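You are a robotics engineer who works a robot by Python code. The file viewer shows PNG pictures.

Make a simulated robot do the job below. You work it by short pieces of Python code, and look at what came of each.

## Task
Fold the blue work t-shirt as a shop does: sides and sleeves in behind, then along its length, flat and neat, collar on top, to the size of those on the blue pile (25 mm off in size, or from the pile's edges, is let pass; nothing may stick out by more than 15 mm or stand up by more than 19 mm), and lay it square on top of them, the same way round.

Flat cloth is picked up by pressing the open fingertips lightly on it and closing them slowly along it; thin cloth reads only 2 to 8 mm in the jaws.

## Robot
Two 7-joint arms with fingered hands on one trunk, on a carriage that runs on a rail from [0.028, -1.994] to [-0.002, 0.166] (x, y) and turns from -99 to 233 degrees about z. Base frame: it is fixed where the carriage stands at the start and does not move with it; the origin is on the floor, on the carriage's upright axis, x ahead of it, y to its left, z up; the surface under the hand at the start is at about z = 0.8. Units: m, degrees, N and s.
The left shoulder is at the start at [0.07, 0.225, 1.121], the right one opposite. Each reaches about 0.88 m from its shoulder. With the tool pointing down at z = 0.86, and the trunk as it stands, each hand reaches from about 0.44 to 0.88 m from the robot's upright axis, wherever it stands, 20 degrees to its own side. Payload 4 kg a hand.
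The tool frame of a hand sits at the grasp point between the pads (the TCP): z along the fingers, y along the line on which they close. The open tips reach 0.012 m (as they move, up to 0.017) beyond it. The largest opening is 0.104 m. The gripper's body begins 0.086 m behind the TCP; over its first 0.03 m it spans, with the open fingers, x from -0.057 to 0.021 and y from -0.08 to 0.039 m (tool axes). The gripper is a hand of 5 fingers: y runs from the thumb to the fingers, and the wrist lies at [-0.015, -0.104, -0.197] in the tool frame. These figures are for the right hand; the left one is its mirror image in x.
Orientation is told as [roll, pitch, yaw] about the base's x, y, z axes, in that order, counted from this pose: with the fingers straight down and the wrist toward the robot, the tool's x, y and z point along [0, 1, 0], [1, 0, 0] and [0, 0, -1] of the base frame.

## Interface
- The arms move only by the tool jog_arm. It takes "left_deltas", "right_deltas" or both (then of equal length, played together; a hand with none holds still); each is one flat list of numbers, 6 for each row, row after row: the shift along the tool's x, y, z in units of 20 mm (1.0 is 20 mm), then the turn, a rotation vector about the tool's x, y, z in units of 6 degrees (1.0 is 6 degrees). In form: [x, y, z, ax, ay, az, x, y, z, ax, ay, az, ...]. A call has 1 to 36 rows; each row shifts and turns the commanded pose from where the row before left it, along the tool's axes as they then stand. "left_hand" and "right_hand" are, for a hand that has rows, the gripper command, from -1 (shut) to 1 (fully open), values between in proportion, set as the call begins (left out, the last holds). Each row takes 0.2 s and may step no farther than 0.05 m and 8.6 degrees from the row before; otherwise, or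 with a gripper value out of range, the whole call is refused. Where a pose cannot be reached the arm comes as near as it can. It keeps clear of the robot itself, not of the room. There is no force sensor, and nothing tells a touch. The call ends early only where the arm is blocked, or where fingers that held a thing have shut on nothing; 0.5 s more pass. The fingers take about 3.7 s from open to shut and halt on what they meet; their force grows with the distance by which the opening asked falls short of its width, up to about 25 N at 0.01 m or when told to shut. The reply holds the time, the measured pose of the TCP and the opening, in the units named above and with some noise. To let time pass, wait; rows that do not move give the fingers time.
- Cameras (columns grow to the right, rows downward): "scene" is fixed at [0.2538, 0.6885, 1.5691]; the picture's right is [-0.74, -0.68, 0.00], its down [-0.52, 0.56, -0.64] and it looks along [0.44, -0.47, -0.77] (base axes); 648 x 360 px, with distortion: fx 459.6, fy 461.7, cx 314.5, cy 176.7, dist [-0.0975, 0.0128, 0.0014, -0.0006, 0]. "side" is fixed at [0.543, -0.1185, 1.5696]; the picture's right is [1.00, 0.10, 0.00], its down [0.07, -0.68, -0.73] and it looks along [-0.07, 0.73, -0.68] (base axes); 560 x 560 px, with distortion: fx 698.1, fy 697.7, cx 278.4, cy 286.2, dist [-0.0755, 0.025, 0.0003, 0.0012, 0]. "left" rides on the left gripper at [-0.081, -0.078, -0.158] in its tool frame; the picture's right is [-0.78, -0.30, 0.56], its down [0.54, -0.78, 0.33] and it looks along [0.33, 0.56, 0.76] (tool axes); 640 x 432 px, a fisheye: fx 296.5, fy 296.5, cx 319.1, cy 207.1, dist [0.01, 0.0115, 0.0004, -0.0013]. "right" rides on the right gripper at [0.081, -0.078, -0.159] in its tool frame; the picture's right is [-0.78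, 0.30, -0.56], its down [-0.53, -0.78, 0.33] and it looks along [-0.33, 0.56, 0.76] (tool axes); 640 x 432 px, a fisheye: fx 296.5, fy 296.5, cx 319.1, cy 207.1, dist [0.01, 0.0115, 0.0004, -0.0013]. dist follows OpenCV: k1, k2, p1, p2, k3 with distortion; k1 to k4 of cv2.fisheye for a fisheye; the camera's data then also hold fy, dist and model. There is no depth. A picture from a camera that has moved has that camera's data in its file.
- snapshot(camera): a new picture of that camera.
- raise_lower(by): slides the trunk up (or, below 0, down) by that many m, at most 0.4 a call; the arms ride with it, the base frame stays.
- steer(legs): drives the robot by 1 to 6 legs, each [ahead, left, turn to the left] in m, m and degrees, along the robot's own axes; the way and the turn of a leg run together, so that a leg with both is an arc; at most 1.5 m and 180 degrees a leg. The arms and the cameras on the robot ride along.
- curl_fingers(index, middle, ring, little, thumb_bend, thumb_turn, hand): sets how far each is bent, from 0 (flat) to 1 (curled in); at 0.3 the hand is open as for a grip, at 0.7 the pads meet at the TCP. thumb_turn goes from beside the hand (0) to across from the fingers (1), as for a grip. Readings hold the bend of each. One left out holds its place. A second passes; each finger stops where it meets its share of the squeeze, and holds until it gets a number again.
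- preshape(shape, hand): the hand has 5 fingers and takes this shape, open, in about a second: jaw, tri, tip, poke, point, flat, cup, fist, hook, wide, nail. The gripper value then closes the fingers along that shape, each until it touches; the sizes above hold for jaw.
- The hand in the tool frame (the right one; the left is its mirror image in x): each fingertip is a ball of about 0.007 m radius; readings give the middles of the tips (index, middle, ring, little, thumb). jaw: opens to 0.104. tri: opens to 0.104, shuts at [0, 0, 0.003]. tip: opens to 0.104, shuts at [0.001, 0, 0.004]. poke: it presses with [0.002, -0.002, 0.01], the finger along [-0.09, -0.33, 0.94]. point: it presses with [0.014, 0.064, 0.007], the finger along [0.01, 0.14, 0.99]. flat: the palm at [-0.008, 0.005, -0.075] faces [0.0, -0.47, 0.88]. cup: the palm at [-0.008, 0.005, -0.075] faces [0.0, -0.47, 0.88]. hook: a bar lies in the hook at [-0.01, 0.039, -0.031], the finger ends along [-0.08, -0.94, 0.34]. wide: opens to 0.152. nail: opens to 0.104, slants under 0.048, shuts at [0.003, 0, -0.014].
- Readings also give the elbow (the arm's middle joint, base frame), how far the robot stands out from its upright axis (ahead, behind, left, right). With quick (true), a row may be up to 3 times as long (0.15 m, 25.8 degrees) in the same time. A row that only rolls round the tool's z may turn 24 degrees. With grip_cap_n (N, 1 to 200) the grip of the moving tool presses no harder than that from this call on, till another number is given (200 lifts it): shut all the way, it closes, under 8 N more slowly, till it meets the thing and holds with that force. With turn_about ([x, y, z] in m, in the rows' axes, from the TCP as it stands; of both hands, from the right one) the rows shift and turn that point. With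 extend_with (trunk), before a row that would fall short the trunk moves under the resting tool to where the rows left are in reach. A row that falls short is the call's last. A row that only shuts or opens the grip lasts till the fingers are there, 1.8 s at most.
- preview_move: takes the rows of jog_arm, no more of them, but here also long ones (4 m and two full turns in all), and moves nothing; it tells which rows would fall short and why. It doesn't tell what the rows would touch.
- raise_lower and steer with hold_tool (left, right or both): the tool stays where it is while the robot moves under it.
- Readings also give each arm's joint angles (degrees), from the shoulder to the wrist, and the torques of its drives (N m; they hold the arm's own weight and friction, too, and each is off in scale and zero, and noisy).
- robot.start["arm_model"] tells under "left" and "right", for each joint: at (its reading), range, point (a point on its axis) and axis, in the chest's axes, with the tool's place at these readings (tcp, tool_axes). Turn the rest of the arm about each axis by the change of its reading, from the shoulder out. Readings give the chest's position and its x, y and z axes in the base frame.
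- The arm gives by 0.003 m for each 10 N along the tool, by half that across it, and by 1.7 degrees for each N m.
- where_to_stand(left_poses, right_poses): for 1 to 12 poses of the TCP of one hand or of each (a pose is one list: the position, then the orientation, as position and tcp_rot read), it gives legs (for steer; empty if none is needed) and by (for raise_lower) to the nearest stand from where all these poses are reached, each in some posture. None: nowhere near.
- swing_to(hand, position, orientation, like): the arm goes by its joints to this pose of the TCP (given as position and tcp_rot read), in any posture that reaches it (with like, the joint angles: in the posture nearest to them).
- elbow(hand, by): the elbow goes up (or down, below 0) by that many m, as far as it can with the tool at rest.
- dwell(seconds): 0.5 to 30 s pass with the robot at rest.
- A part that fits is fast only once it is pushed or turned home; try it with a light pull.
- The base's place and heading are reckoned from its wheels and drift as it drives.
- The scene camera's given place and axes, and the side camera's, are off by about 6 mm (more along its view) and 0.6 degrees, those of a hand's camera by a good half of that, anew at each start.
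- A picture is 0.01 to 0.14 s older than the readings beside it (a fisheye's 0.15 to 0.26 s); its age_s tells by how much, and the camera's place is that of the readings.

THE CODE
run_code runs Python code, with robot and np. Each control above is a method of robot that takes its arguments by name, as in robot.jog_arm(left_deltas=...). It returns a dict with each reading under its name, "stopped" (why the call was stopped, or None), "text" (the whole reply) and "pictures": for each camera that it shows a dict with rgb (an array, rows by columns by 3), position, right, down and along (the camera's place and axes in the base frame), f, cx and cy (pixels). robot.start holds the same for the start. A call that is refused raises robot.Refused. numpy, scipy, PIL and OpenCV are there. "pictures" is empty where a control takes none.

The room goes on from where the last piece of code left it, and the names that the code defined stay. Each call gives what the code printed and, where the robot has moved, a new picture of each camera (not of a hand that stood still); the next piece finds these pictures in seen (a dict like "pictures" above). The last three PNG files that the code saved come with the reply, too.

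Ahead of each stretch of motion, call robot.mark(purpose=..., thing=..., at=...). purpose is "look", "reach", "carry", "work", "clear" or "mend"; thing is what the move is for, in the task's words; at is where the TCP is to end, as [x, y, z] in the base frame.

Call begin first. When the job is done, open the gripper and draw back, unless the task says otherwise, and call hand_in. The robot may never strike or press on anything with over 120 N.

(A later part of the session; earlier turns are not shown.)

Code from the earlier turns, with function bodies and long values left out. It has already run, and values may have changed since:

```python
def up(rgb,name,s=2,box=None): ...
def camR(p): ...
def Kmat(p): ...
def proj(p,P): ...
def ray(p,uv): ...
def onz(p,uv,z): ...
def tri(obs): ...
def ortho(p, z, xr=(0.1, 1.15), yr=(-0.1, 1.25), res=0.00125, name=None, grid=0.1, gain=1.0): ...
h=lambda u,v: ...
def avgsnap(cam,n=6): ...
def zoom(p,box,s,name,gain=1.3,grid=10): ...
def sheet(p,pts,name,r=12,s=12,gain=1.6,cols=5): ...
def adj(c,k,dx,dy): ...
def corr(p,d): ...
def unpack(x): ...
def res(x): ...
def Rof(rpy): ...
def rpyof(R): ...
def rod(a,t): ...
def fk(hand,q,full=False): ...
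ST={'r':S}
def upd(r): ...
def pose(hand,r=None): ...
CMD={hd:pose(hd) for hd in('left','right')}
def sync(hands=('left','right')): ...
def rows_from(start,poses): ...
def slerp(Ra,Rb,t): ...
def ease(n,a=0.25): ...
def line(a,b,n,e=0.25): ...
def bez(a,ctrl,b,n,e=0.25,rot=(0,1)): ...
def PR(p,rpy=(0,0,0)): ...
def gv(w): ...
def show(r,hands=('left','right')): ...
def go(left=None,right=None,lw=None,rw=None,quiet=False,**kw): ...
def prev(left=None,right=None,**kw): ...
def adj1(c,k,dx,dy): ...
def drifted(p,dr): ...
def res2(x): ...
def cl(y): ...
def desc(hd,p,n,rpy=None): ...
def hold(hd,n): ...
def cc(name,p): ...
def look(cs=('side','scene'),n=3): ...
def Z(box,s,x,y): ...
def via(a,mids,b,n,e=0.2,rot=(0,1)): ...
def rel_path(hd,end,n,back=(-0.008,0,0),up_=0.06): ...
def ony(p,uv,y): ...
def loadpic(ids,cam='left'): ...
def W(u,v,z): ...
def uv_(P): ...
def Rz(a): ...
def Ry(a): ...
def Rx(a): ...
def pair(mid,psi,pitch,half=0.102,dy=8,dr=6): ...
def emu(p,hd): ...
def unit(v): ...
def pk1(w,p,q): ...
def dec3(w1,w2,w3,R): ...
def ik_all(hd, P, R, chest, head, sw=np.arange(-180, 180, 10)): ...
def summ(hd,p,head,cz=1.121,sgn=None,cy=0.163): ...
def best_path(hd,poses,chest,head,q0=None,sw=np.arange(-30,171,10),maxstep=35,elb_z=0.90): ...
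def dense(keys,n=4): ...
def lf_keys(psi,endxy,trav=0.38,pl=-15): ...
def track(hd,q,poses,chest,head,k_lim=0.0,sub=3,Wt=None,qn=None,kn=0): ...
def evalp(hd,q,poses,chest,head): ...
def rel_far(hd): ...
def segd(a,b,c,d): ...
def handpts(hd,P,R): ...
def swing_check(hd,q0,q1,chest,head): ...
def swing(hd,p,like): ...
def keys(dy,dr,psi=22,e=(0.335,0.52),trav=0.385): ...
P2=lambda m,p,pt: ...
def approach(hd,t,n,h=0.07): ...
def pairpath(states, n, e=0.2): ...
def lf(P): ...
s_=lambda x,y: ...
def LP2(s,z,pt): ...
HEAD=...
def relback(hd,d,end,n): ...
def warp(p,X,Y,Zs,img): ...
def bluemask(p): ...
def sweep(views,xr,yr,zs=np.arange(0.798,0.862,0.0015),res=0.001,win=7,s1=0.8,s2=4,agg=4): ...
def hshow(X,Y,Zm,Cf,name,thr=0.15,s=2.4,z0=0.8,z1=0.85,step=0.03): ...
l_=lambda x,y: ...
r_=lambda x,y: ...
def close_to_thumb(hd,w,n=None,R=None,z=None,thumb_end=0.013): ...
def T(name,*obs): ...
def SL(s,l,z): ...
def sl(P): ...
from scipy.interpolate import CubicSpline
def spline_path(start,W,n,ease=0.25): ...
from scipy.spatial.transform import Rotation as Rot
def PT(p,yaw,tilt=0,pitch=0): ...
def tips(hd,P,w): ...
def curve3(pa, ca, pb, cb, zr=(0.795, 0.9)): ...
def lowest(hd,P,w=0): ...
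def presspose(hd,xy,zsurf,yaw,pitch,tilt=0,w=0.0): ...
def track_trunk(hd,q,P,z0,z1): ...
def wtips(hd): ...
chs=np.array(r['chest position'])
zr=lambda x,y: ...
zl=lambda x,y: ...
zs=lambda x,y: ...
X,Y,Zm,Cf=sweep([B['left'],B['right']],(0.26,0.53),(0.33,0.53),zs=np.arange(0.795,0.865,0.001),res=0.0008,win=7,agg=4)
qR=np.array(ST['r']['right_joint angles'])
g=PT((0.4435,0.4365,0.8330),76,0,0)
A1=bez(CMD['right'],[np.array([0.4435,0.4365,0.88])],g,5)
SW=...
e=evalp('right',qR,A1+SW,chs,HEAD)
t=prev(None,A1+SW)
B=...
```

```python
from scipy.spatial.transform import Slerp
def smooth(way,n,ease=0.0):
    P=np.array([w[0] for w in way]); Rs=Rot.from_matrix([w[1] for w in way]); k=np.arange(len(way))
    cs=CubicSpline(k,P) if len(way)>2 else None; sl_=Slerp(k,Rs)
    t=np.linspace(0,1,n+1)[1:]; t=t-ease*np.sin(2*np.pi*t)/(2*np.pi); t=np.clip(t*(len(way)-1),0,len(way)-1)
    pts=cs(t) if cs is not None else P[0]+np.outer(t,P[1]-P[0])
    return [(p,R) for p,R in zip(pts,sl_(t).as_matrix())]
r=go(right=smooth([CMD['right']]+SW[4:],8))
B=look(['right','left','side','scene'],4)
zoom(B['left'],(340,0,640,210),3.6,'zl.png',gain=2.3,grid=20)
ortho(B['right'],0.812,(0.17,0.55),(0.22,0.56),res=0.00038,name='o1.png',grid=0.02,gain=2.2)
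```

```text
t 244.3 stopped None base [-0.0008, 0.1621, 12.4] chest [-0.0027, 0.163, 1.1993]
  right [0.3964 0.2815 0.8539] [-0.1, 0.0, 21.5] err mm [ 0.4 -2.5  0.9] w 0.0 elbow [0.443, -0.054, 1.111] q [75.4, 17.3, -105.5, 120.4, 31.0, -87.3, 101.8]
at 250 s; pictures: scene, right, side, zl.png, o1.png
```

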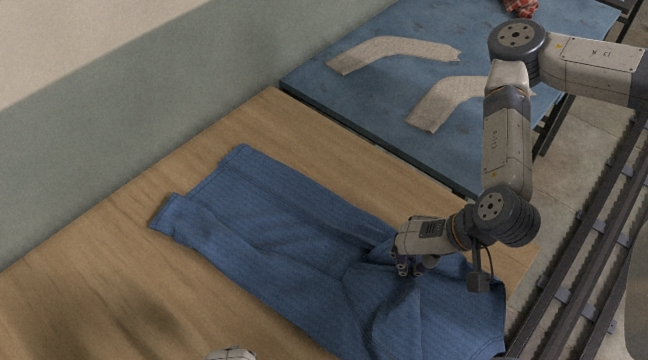

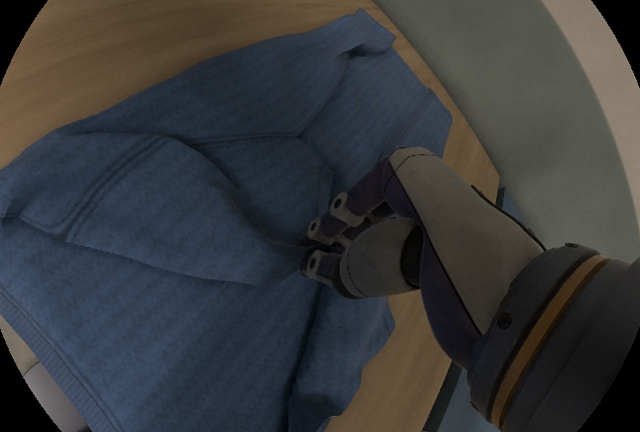

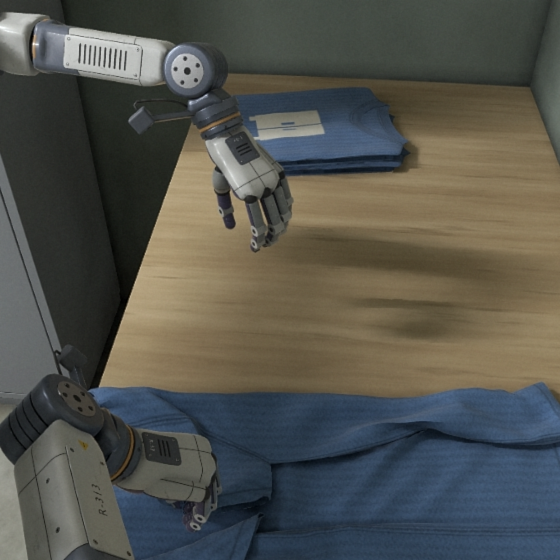

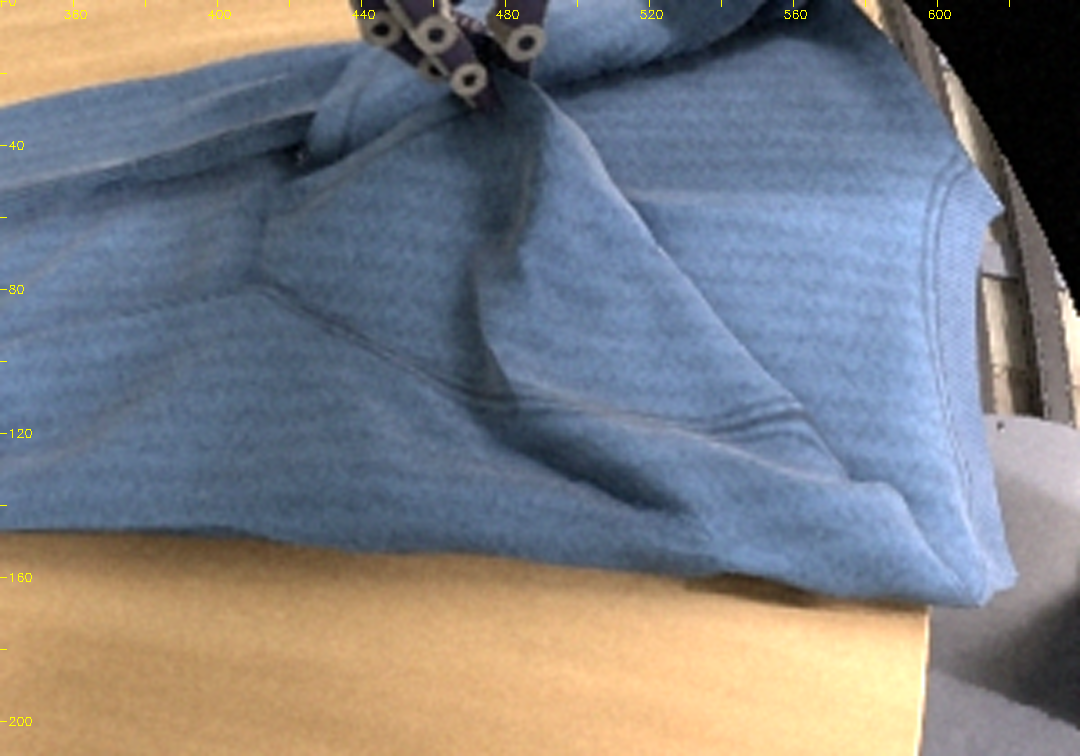

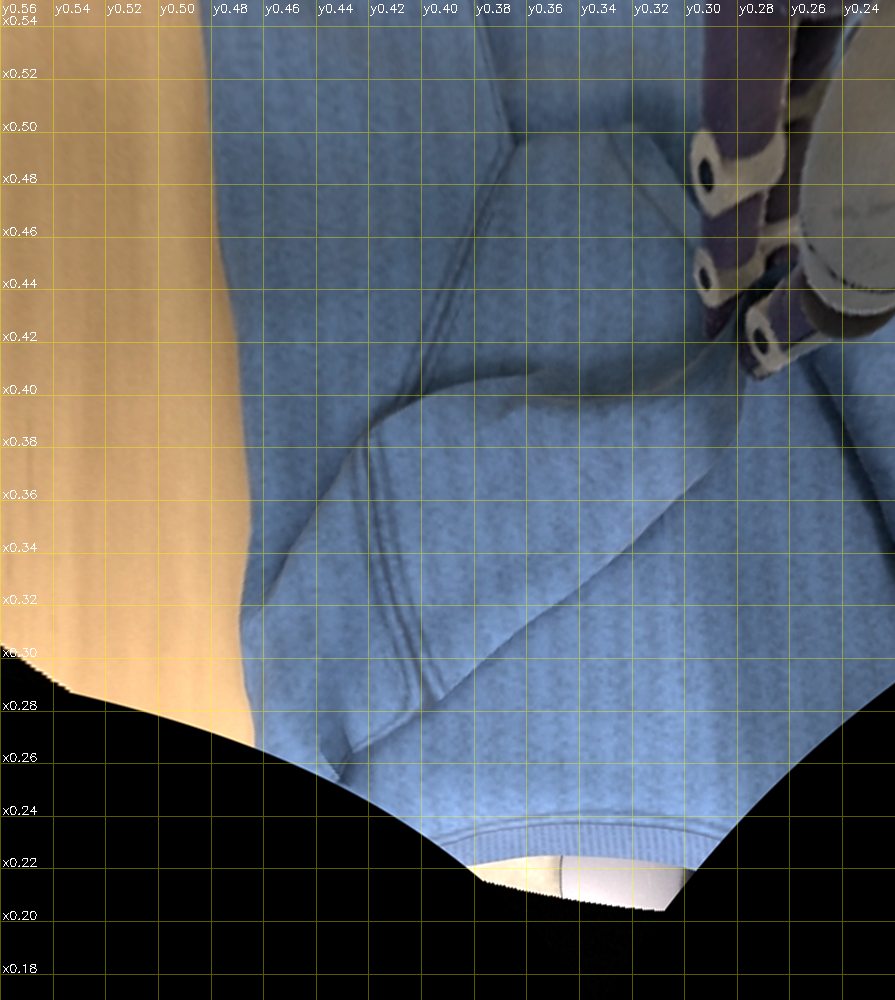

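```python
a=CMD['right']
d1=PT((0.394,0.281,0.8225),21)
D=line(a,d1,3)
ty=np.array([np.cos(np.radians(25)),np.sin(np.radians(25)),0])
# open with the fingers still, then stroke the lip over with the fingers
o1=PT(d1[0]-ty*0.020+np.array([0,0,0.001]),23,0,4)
o2=PT(d1[0]-ty*0.020+np.array([-0.020,-0.018,0.002]),26,0,5)
o3=PT((0.36,0.16,0.94),15,0,10)
O=line(d1,o1,7,e=0.05)+line(o1,o2,2,e=0.0)+bez(o2,[o2[0]+np.array([-0.012,-0.012,0.03]),np.array([0.36,0.21,0.92])],PT((0.43,0.12,0.96),10,0,0),9)
qR=np.array(ST['r']['right_joint angles'])
e=evalp('right',qR,D+O,chs,HEAD); print(round(e[0],1),round(e[1],4),np.round(e[2][:,3].max()),np.round(e[2][:,5].min()))
t=prev(None,D+O); print(t)
if t.startswith('every'):
    r=go(right=D); r=go(right=O,rw=0.042)
    B=look(['right','left','side','scene'],4)
    ortho(B['side'],0.812,(0.17,0.90),(0.12,0.58),res=0.0007,name='o2.png',grid=0.05,gain=1.7)
    ortho(B['scene'],0.812,(0.17,0.90),(0.12,0.58),res=0.0007,name='o1.png',grid=0.05,gain=1.7)
```

```text
21.1 0.0 142.0 -94.0
every row is in reach
t 251.0 stopped None base [-0.0008, 0.1621, 12.4] chest [-0.0026, 0.1629, 1.1993]
  right [0.3939 0.2779 0.823 ] [-0.1, 0.0, 21.6] err mm [-0.1 -3.1  0.5] w 0.0 elbow [0.437, -0.056, 1.092] q [72.0, 17.4, -108.0, 118.4, 26.6, -85.5, 102.5]
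t 255.3 stopped None base [-0.0008, 0.1621, 12.4] chest [-0.0027, 0.1631, 1.198]
  right [0.4311 0.1181 0.9619] [0.0, 0.1, 10.5] err mm [ 1.1 -1.9  1.9] w 0.0425 elbow [0.399, -0.228, 1.188] q [88.3, 48.8, -97.8, 141.8, 45.5, -89.5, 97.1]
at 255 s; pictures: scene, right, side, o2.png, o1.png
```

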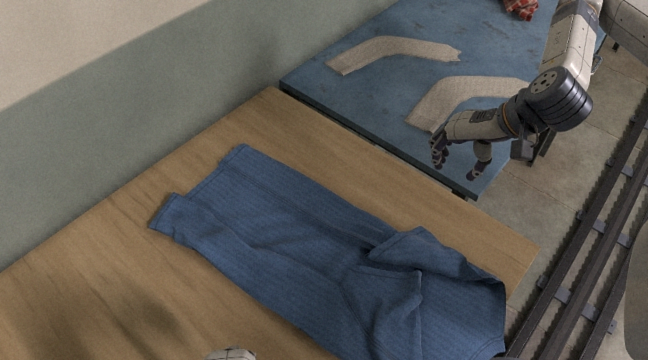

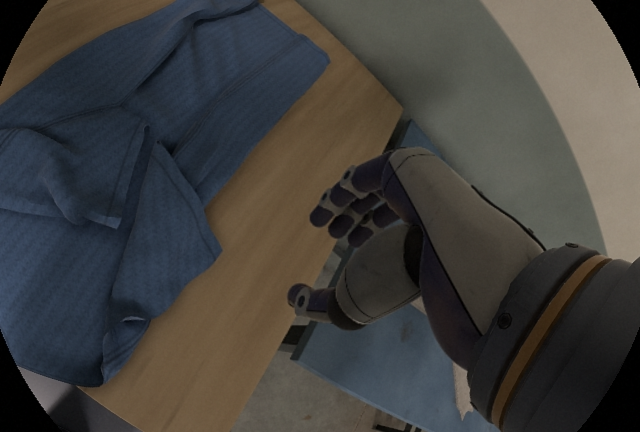

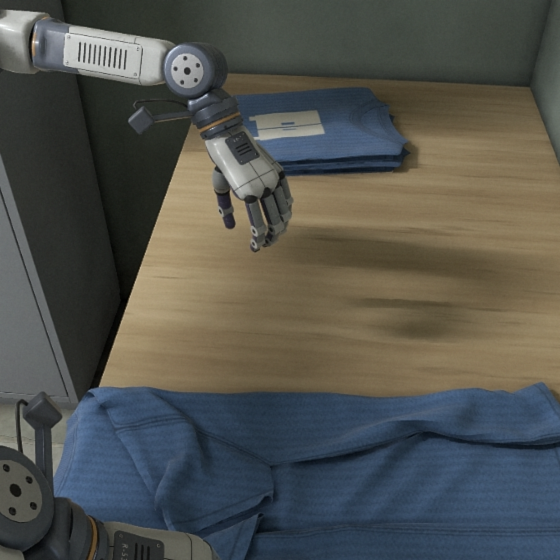

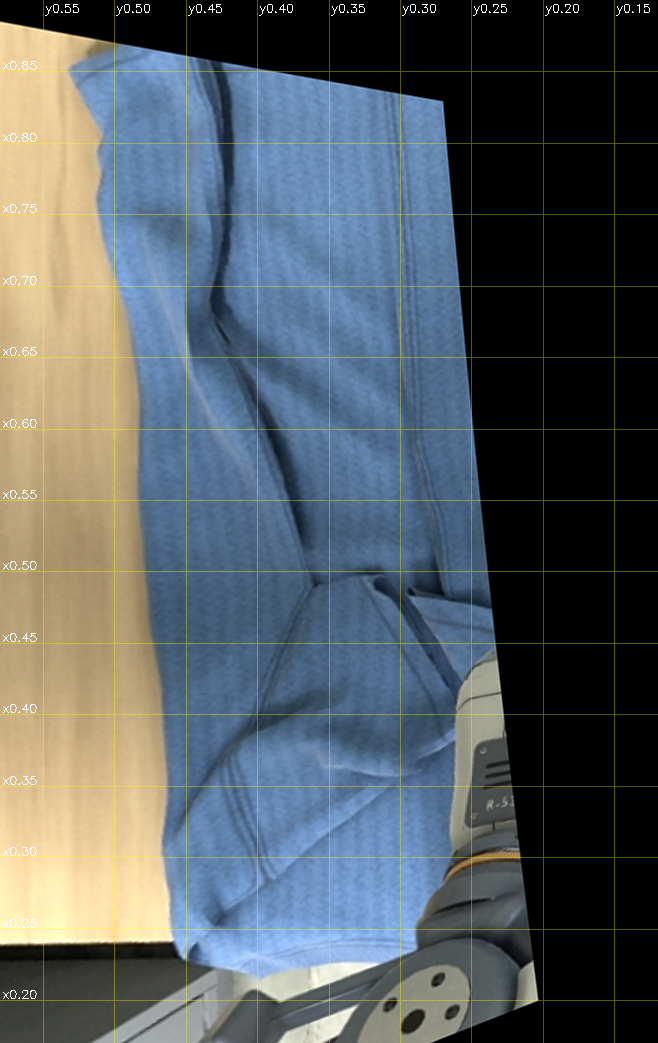

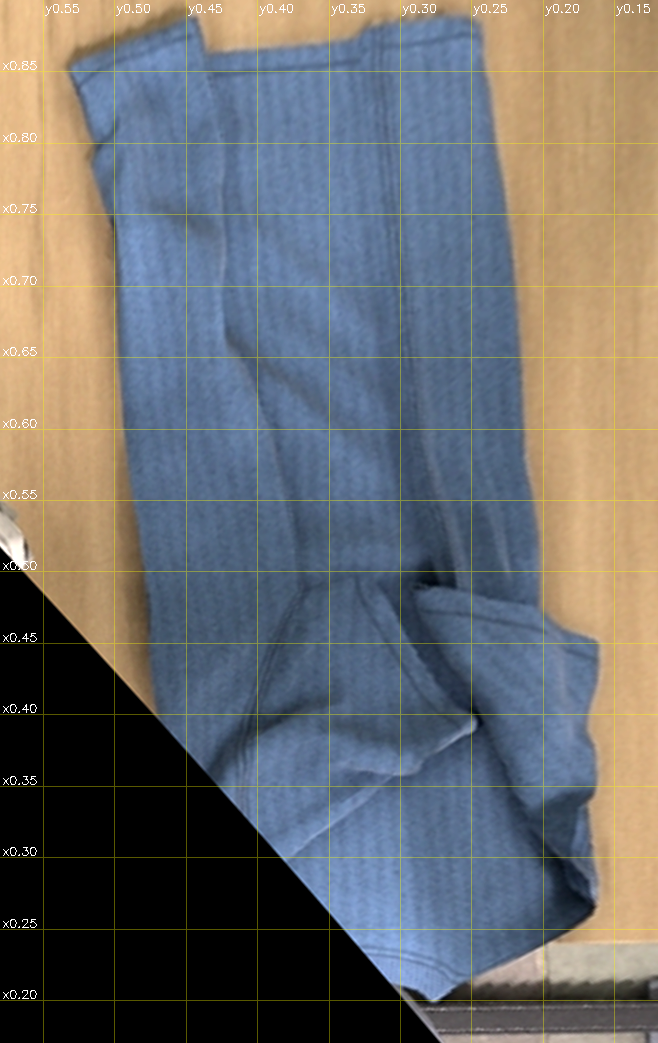

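```python
B=look(['right','scene','side'],8)
zoom(B['right'],(0,100,260,400),3.4,'zr.png',gain=2.3,grid=20)
ortho(B['right'],0.805,(0.22,0.54),(0.12,0.40),res=0.0003,name='o1.png',grid=0.02,gain=2.2)
X,Y,Zm,Cf=sweep([B['scene'],B['right']],(0.24,0.54),(0.13,0.42),zs=np.arange(0.795,0.86,0.001),res=0.001,win=7,agg=4)
hshow(X,Y,Zm,Cf,'h.png',s=3.6,z0=0.795,z1=0.85,step=0.015)
qR=np.array(ST['r']['right_joint angles'])
for yaw in (100,110,118):
    g=PT((0.442,0.168,0.813),yaw)
    P_=bez(CMD['right'],[np.array([0.442,0.168,0.92])],g,14,rot=(0,0.85))+smooth([g,PT((0.435,0.20,0.88),yaw),PT((0.415,0.29,0.925),yaw-3),PT((0.395,0.37,0.88),yaw-8),PT((0.385,0.395,0.83),yaw-10)],16)
    e=evalp('right',qR,P_,chs,HEAD); print(yaw,round(e[0],1),round(e[1],4),np.round(e[2][13]),np.round(e[2][-1]))
    print(prev(None,P_)[:200])
```

```text
100 24.1 0.0 [  88.   43. -122.  108.  103.  -26.  -39.] [  92.    4. -123.   96.   65.  -23.   33.]
every row is in reach
110 21.5 0.0 [  84.   42. -116.  104.  112.  -34.  -56.] [  94.    2. -126.   93.   92.  -18.    2.]
every row is in reach
118 27.4 0.0 [  82.   41. -113.  101.  116.  -41.  -66.] [  89.    5. -119.   89.  104.  -25.  -22.]
every row is in reach
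at 255 s; pictures: scene, side, zr.png, o1.png, h.png
```

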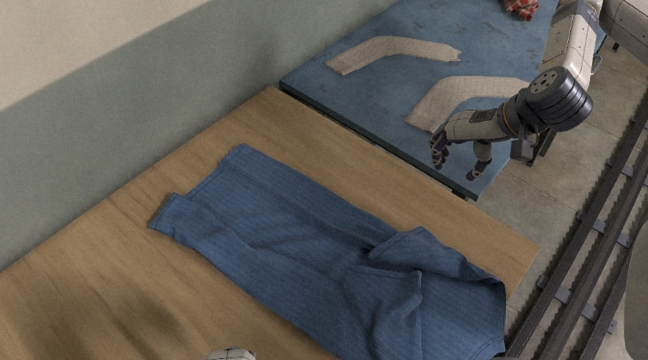

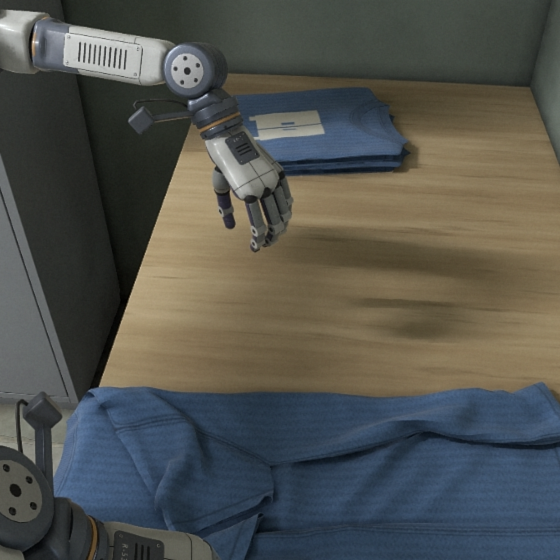

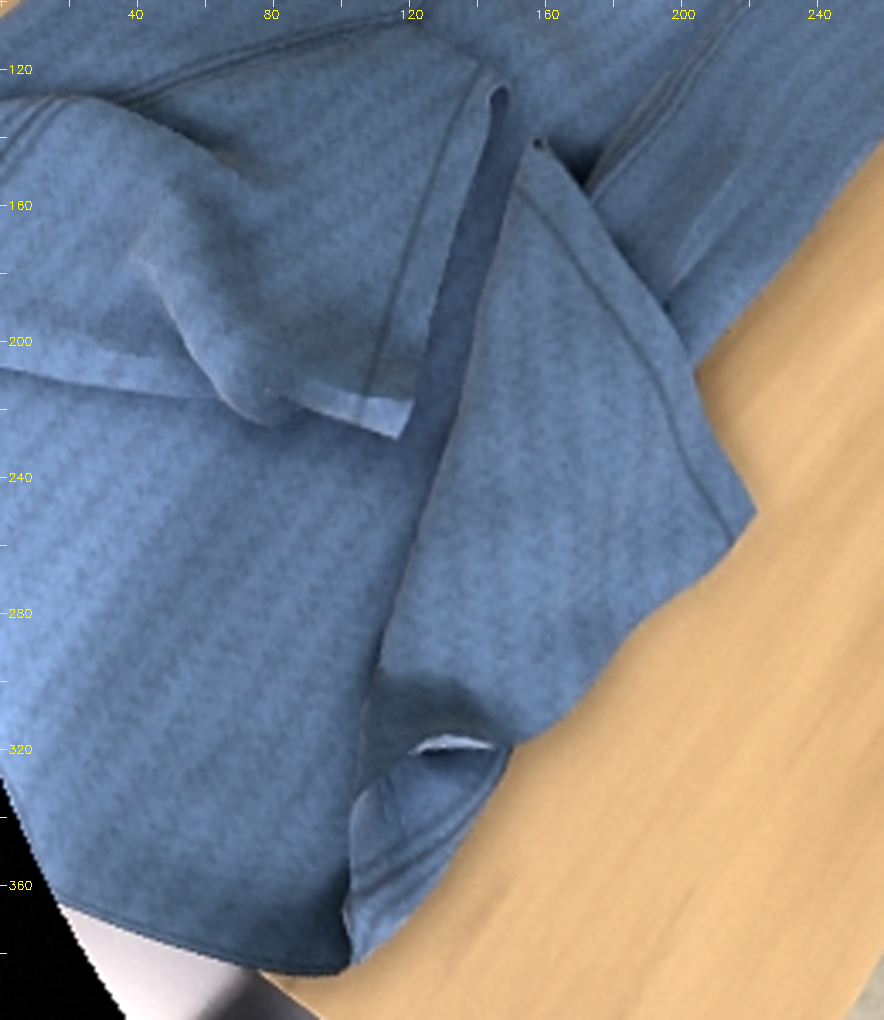

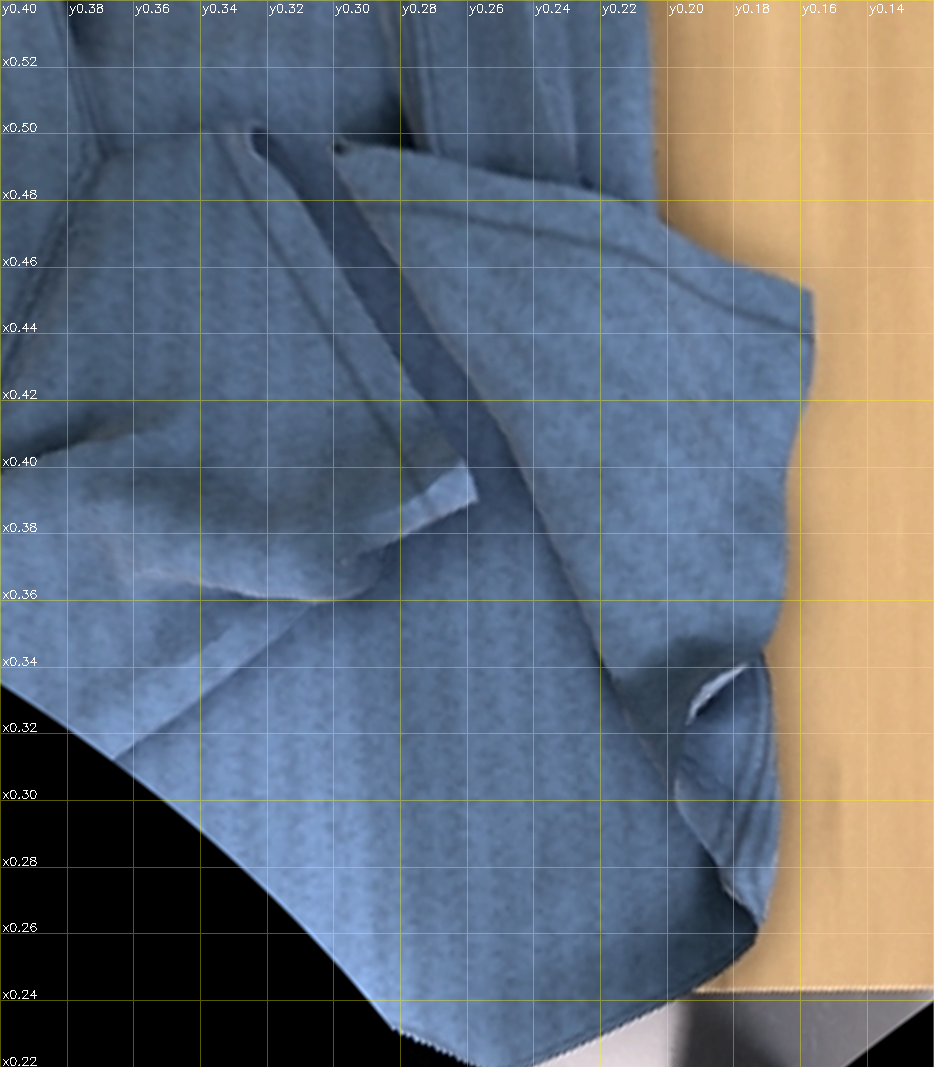

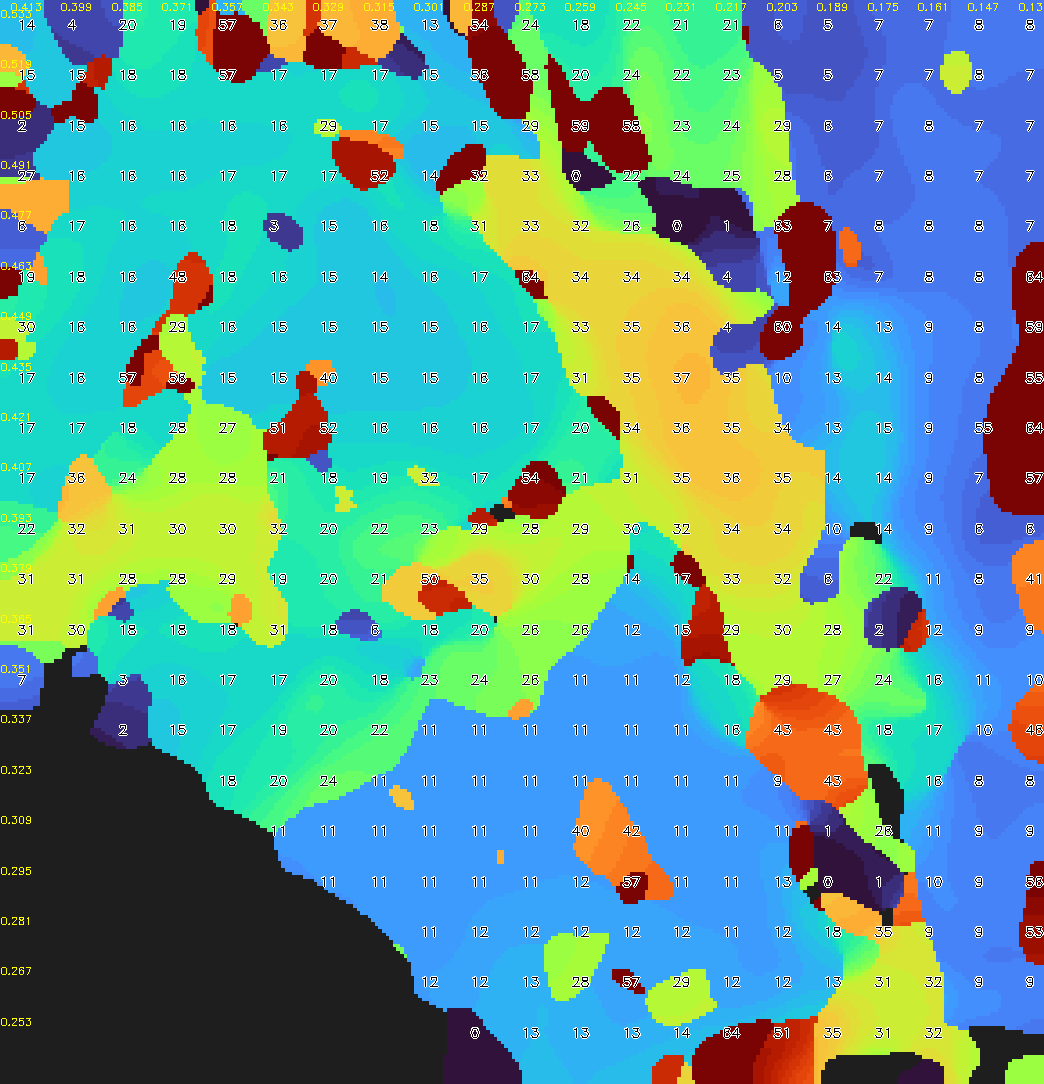

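```python
g=PT((0.4372,0.1615,0.8113),108,-8,-5)
print(tips('right',g,0.036))
A1=bez(CMD['right'],[np.array([0.4372,0.1615,0.93])],g,15,rot=(0,0.85))
t=prev(None,A1); print(t)
if t.startswith('every'):
    robot.mark(purpose='mend',thing='right sleeve of the blue work t-shirt',at=list(g[0]))
    r=go(right=A1,rw=0.036)
    print(wtips('right'))
    B=look(['right','scene'],2); zoom(B['right'],(180,150,420,370),4,'zr.png',gain=2.2,grid=10)
```

```text
{'idx': array([0.4243, 0.1839, 0.8087]), 'mid': array([0.4403, 0.1889, 0.8111]), 'ring': array([0.4557, 0.1944, 0.8174]), 'lit': array([0.4682, 0.1981, 0.8324]), 'thumb': array([0.4458, 0.1363, 0.806 ])}
every row is in reach
Traceback (most recent call last):
  File "code118", line 8, in <module>
    r=go(right=A1,rw=0.036)
  File "code7", line 50, in go
    r=upd(robot.jog_arm(**a,**kw)); LOG.append(r)
          ~~~~~~~~~~~~~^^^^^^^^^^
Refused: row 4 steps farther than a row can; nothing moved
at 255 s; pictures: scene, side
```

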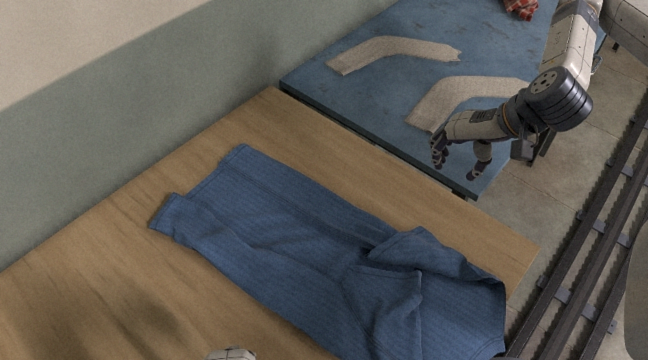

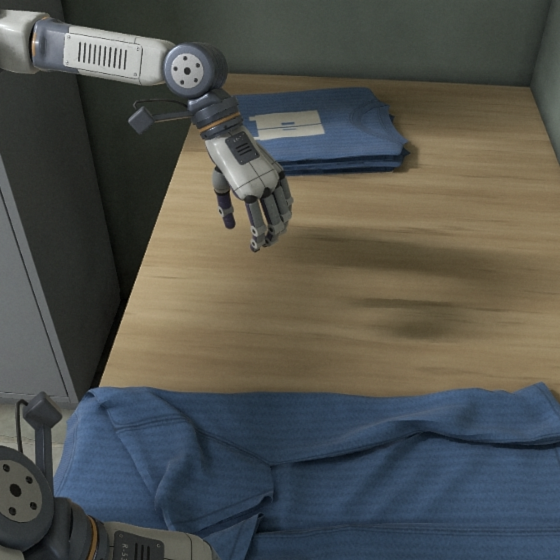

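```python
sync(('right',))
A1=bez(CMD['right'],[np.array([0.4372,0.1615,0.93])],g,19,rot=(0,0.88))
def maxstep(hd,P_):
    Q=[CMD[hd]]+list(P_)
    return max(np.linalg.norm(b[0]-a[0]) for a,b in zip(Q,Q[1:])),max(np.degrees(Rot.from_matrix(a[1].T@b[1]).magnitude()) for a,b in zip(Q,Q[1:]))
print(maxstep('right',A1))
r=go(right=A1,rw=0.036)
print(wtips('right'))
B=look(['right','scene'],2); zoom(B['right'],(180,150,420,370),4,'zr.png',gain=2.2,grid=10)
```

```text
(np.float64(0.010564805063681574), np.float64(7.228281500300743))
t 259.3 stopped None base [-0.0008, 0.1621, 12.4] chest [-0.0039, 0.1628, 1.1989]
  right [0.4375 0.1609 0.8149] [-8.3, -4.9, 107.5] err mm [ 0.3 -0.6  3.6] w 0.036 elbow [0.403, -0.221, 1.176] q [87.1, 47.1, -123.2, 110.8, 108.0, -19.9, -56.9]
[[0.4241 0.1833 0.8127]
 [0.4406 0.1886 0.8149]
 [0.4554 0.1947 0.8203]
 [0.4681 0.1983 0.8347]
 [0.4459 0.1363 0.8102]]
at 259 s; pictures: scene, right, side, zr.png
```

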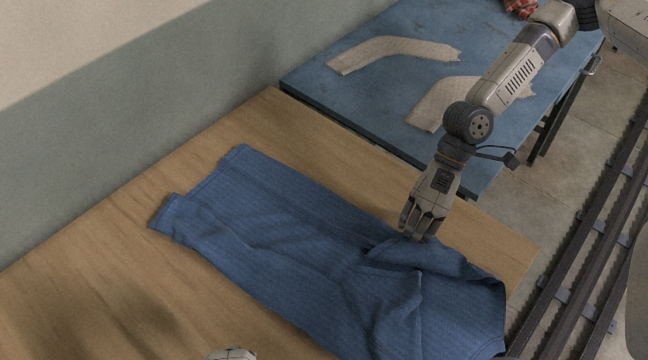

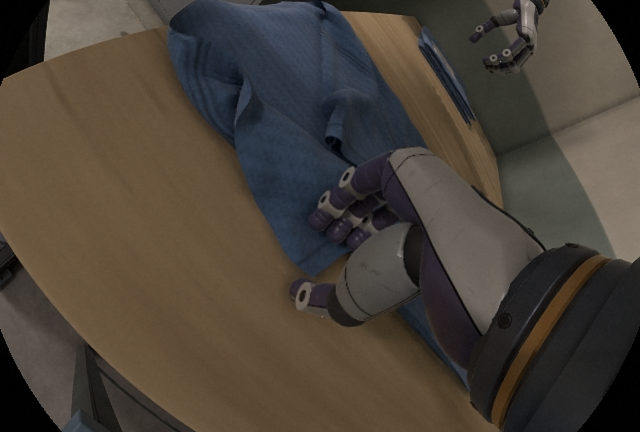

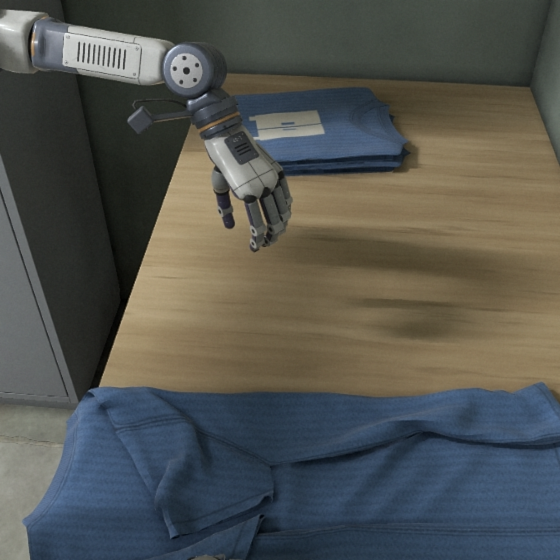

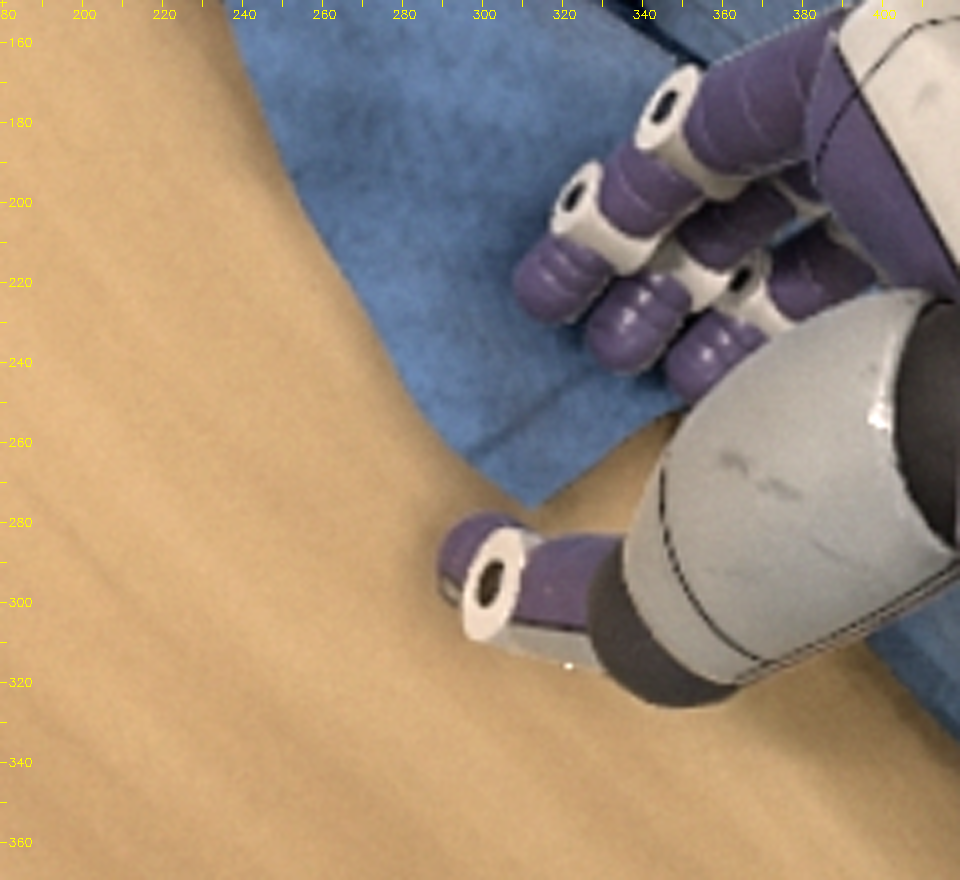

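```python
def at_tip(hd,key,P,yaw,tilt,pitch,w):
    Q=PT((0,0,0),yaw,tilt,pitch); return PT(np.array(P)-tips(hd,Q,w)[key],yaw,tilt,pitch)
I0=(0.4243,0.1825,0.8112)
g2=at_tip('right','idx',I0,108,-8,-9.5,0.036); print(tips('right',g2,0.036))
r=go(right=[g2]); print(wtips('right'))
C=[at_tip('right','idx',I0,108,-8,-9.5,max(0.002,0.036-0.0056*i)) for i in range(1,9)]
r=go(right=C,rw=0); print(wtips('right'))
p0=CMD['right'][0]
UP=smooth([CMD['right'],PT(p0+np.array([0,0.002,0.018]),108,-7,-8),PT(p0+np.array([-0.001,0.014,0.05]),108,-5,-5)],4)
r=go(right=UP)
B=look(['right','scene'],2); zoom(B['right'],(120,60,420,370),3.2,'zr.png',gain=2.2,grid=20); zoom(B['scene'],(340,170,520,320),5,'zc.png',gain=1.7,grid=20)
```

```text
{'idx': array([0.4243, 0.1825, 0.8112]), 'mid': array([0.4404, 0.1874, 0.8135]), 'ring': array([0.4559, 0.1923, 0.8199]), 'lit': array([0.4688, 0.195 , 0.8349]), 'thumb': array([0.4458, 0.1353, 0.8044])}
t 260.0 stopped None base [-0.0008, 0.1621, 12.4] chest [-0.0038, 0.1621, 1.1988]
  right [0.4379 0.1581 0.816 ] [-8.1, -8.7, 107.9] err mm [ 0.6 -1.9  4.2] w 0.0366 elbow [0.389, -0.239, 1.154] q [81.1, 50.6, -116.4, 109.5, 115.2, -22.8, -67.4]
[[0.4243 0.1805 0.8156]
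 [0.4409 0.1858 0.8176]
 [0.4557 0.1916 0.823 ]
 [0.4687 0.1945 0.8373]
 [0.4448 0.1357 0.8102]]
t 262.3 stopped None base [-0.0008, 0.1622, 12.4] chest [-0.0024, 0.1631, 1.1985]
  right [0.4332 0.1753 0.8144] [-8.0, -9.1, 108.0] err mm [ 1.1 -0.6 -0.2] w 0.0043 elbow [0.397, -0.226, 1.154] q [81.5, 48.0, -117.3, 109.6, 113.1, -20.8, -63.8]
[[0.4262 0.1712 0.8116]
 [0.4446 0.1779 0.8141]
 [0.4589 0.1827 0.8177]
 [0.4724 0.188  0.8318]
 [0.4379 0.1608 0.8107]]
t 263.8 stopped None base [-0.0008, 0.1621, 12.4] chest [-0.0028, 0.1634, 1.2002]
  right [0.4311 0.1898 0.8641] [-5.0, -4.5, 107.8] err mm [ 0.  -0.1 -0.5] w 0.0 elbow [0.415, -0.201, 1.209] q [94.3, 43.1, -122.7, 112.9, 111.2, -24.2, -49.5]
at 264 s; pictures: scene, right, side, zr.png, zc.png
```

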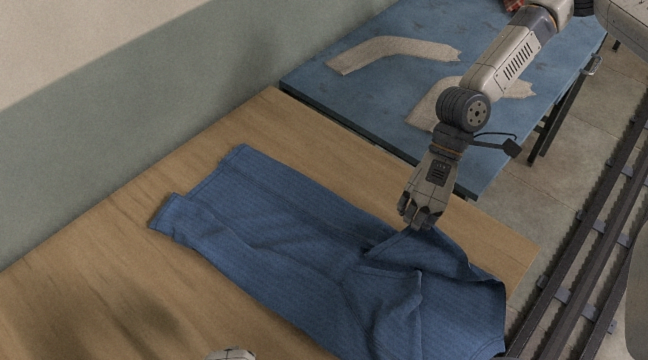

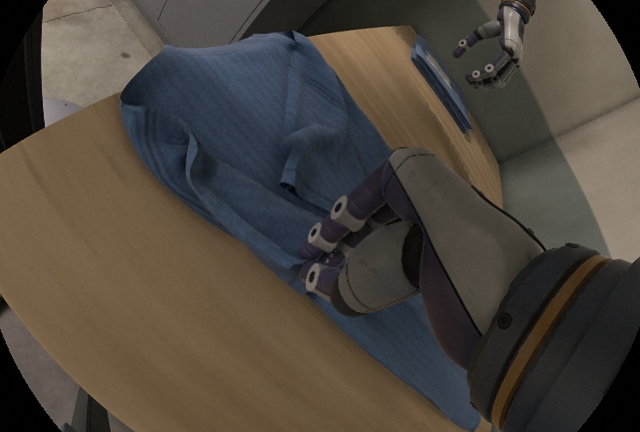

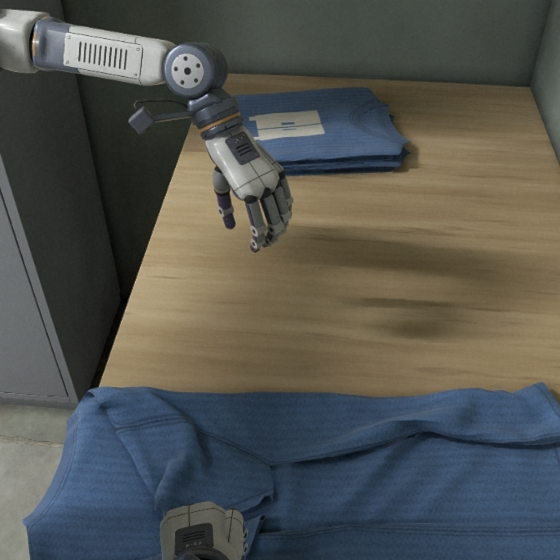

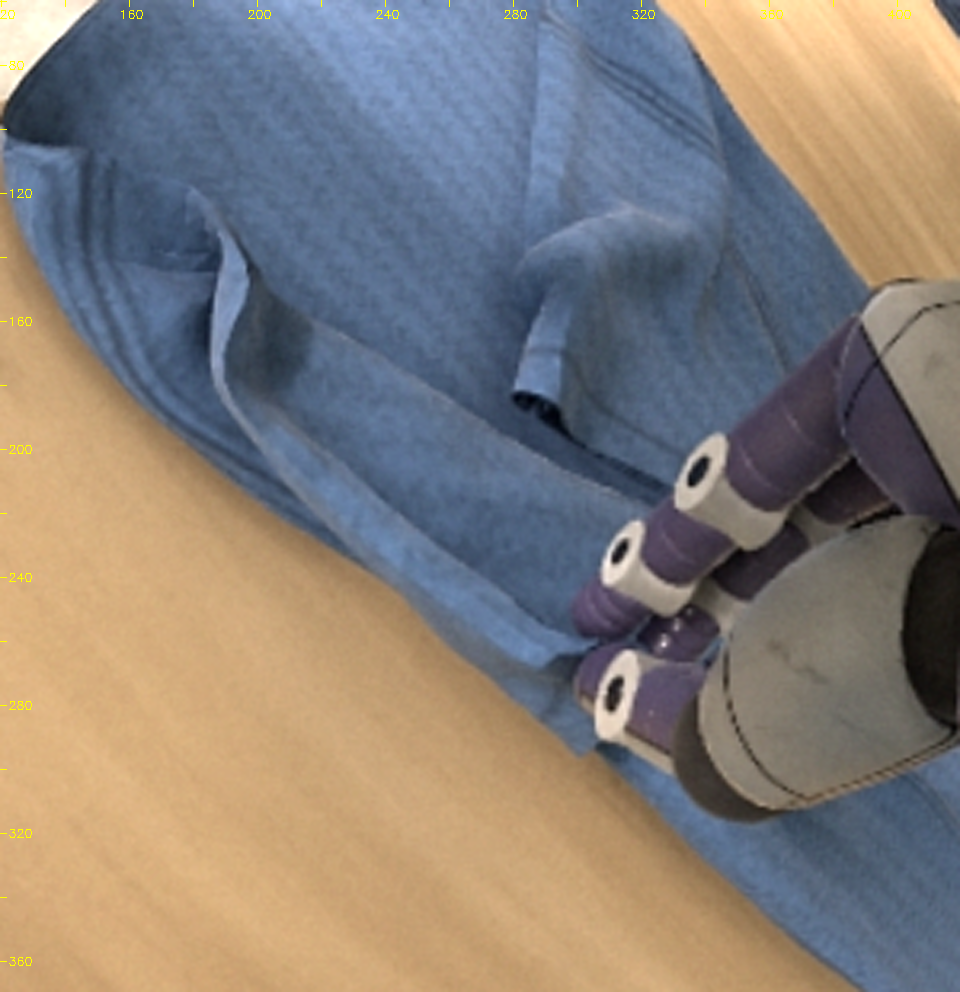

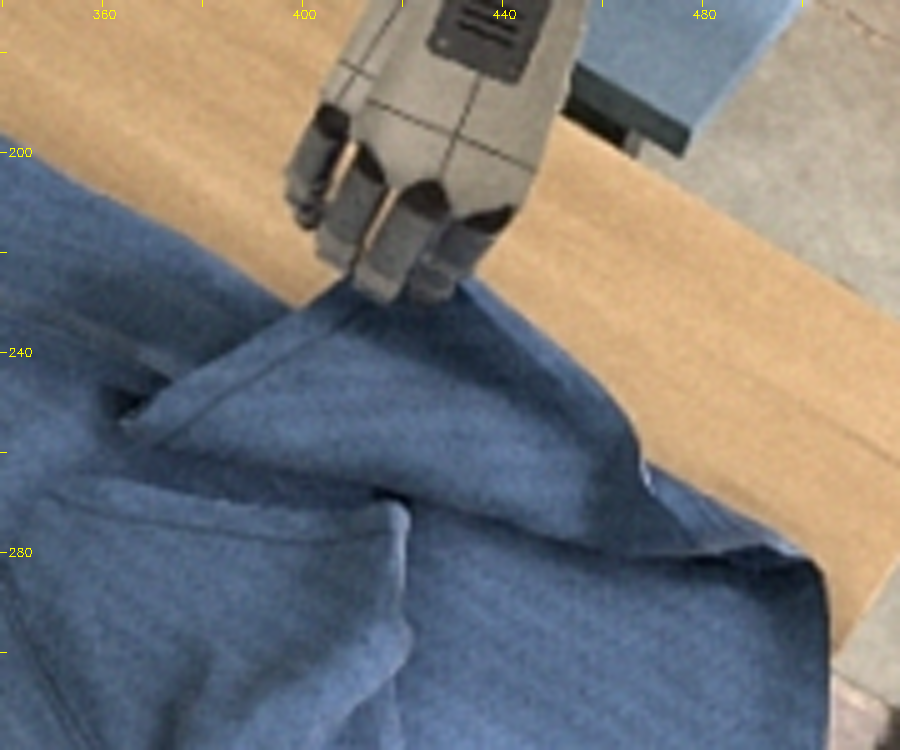

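```python
way=[CMD['right'],PT((0.427,0.218,0.900),107,-3,-3),PT((0.417,0.268,0.925),105,0,0),PT((0.405,0.320,0.928),103,0,0),PT((0.394,0.360,0.910),101,0,0),PT((0.387,0.380,0.880),100,0,0)]
P_=smooth(way,12,0.3); print(maxstep('right',P_))
t=prev(None,P_); print(t)
r=go(right=P_)
B=look(['right','left','side','scene'],4)
ortho(B['scene'],0.812,(0.17,0.62),(0.12,0.56),res=0.00045,name='o1.png',grid=0.05,gain=1.8)
zoom(B['left'],(340,0,640,210),3.6,'zl.png',gain=2.3,grid=20)
```

```text
(np.float64(0.029835132348640277), np.float64(2.347047200096915))
every row is in reach
t 266.7 stopped None base [-0.0008, 0.1621, 12.4] chest [-0.0026, 0.1629, 1.199]
  right [0.3874 0.3801 0.8787] [0.0, 0.3, 100.1] err mm [ 0.4  0.1 -1.3] w 0.0 elbow [0.449, 0.006, 1.239] q [98.5, 7.2, -121.2, 98.5, 94.9, -22.4, -0.1]
at 267 s; pictures: scene, right, side, o1.png, zl.png
```

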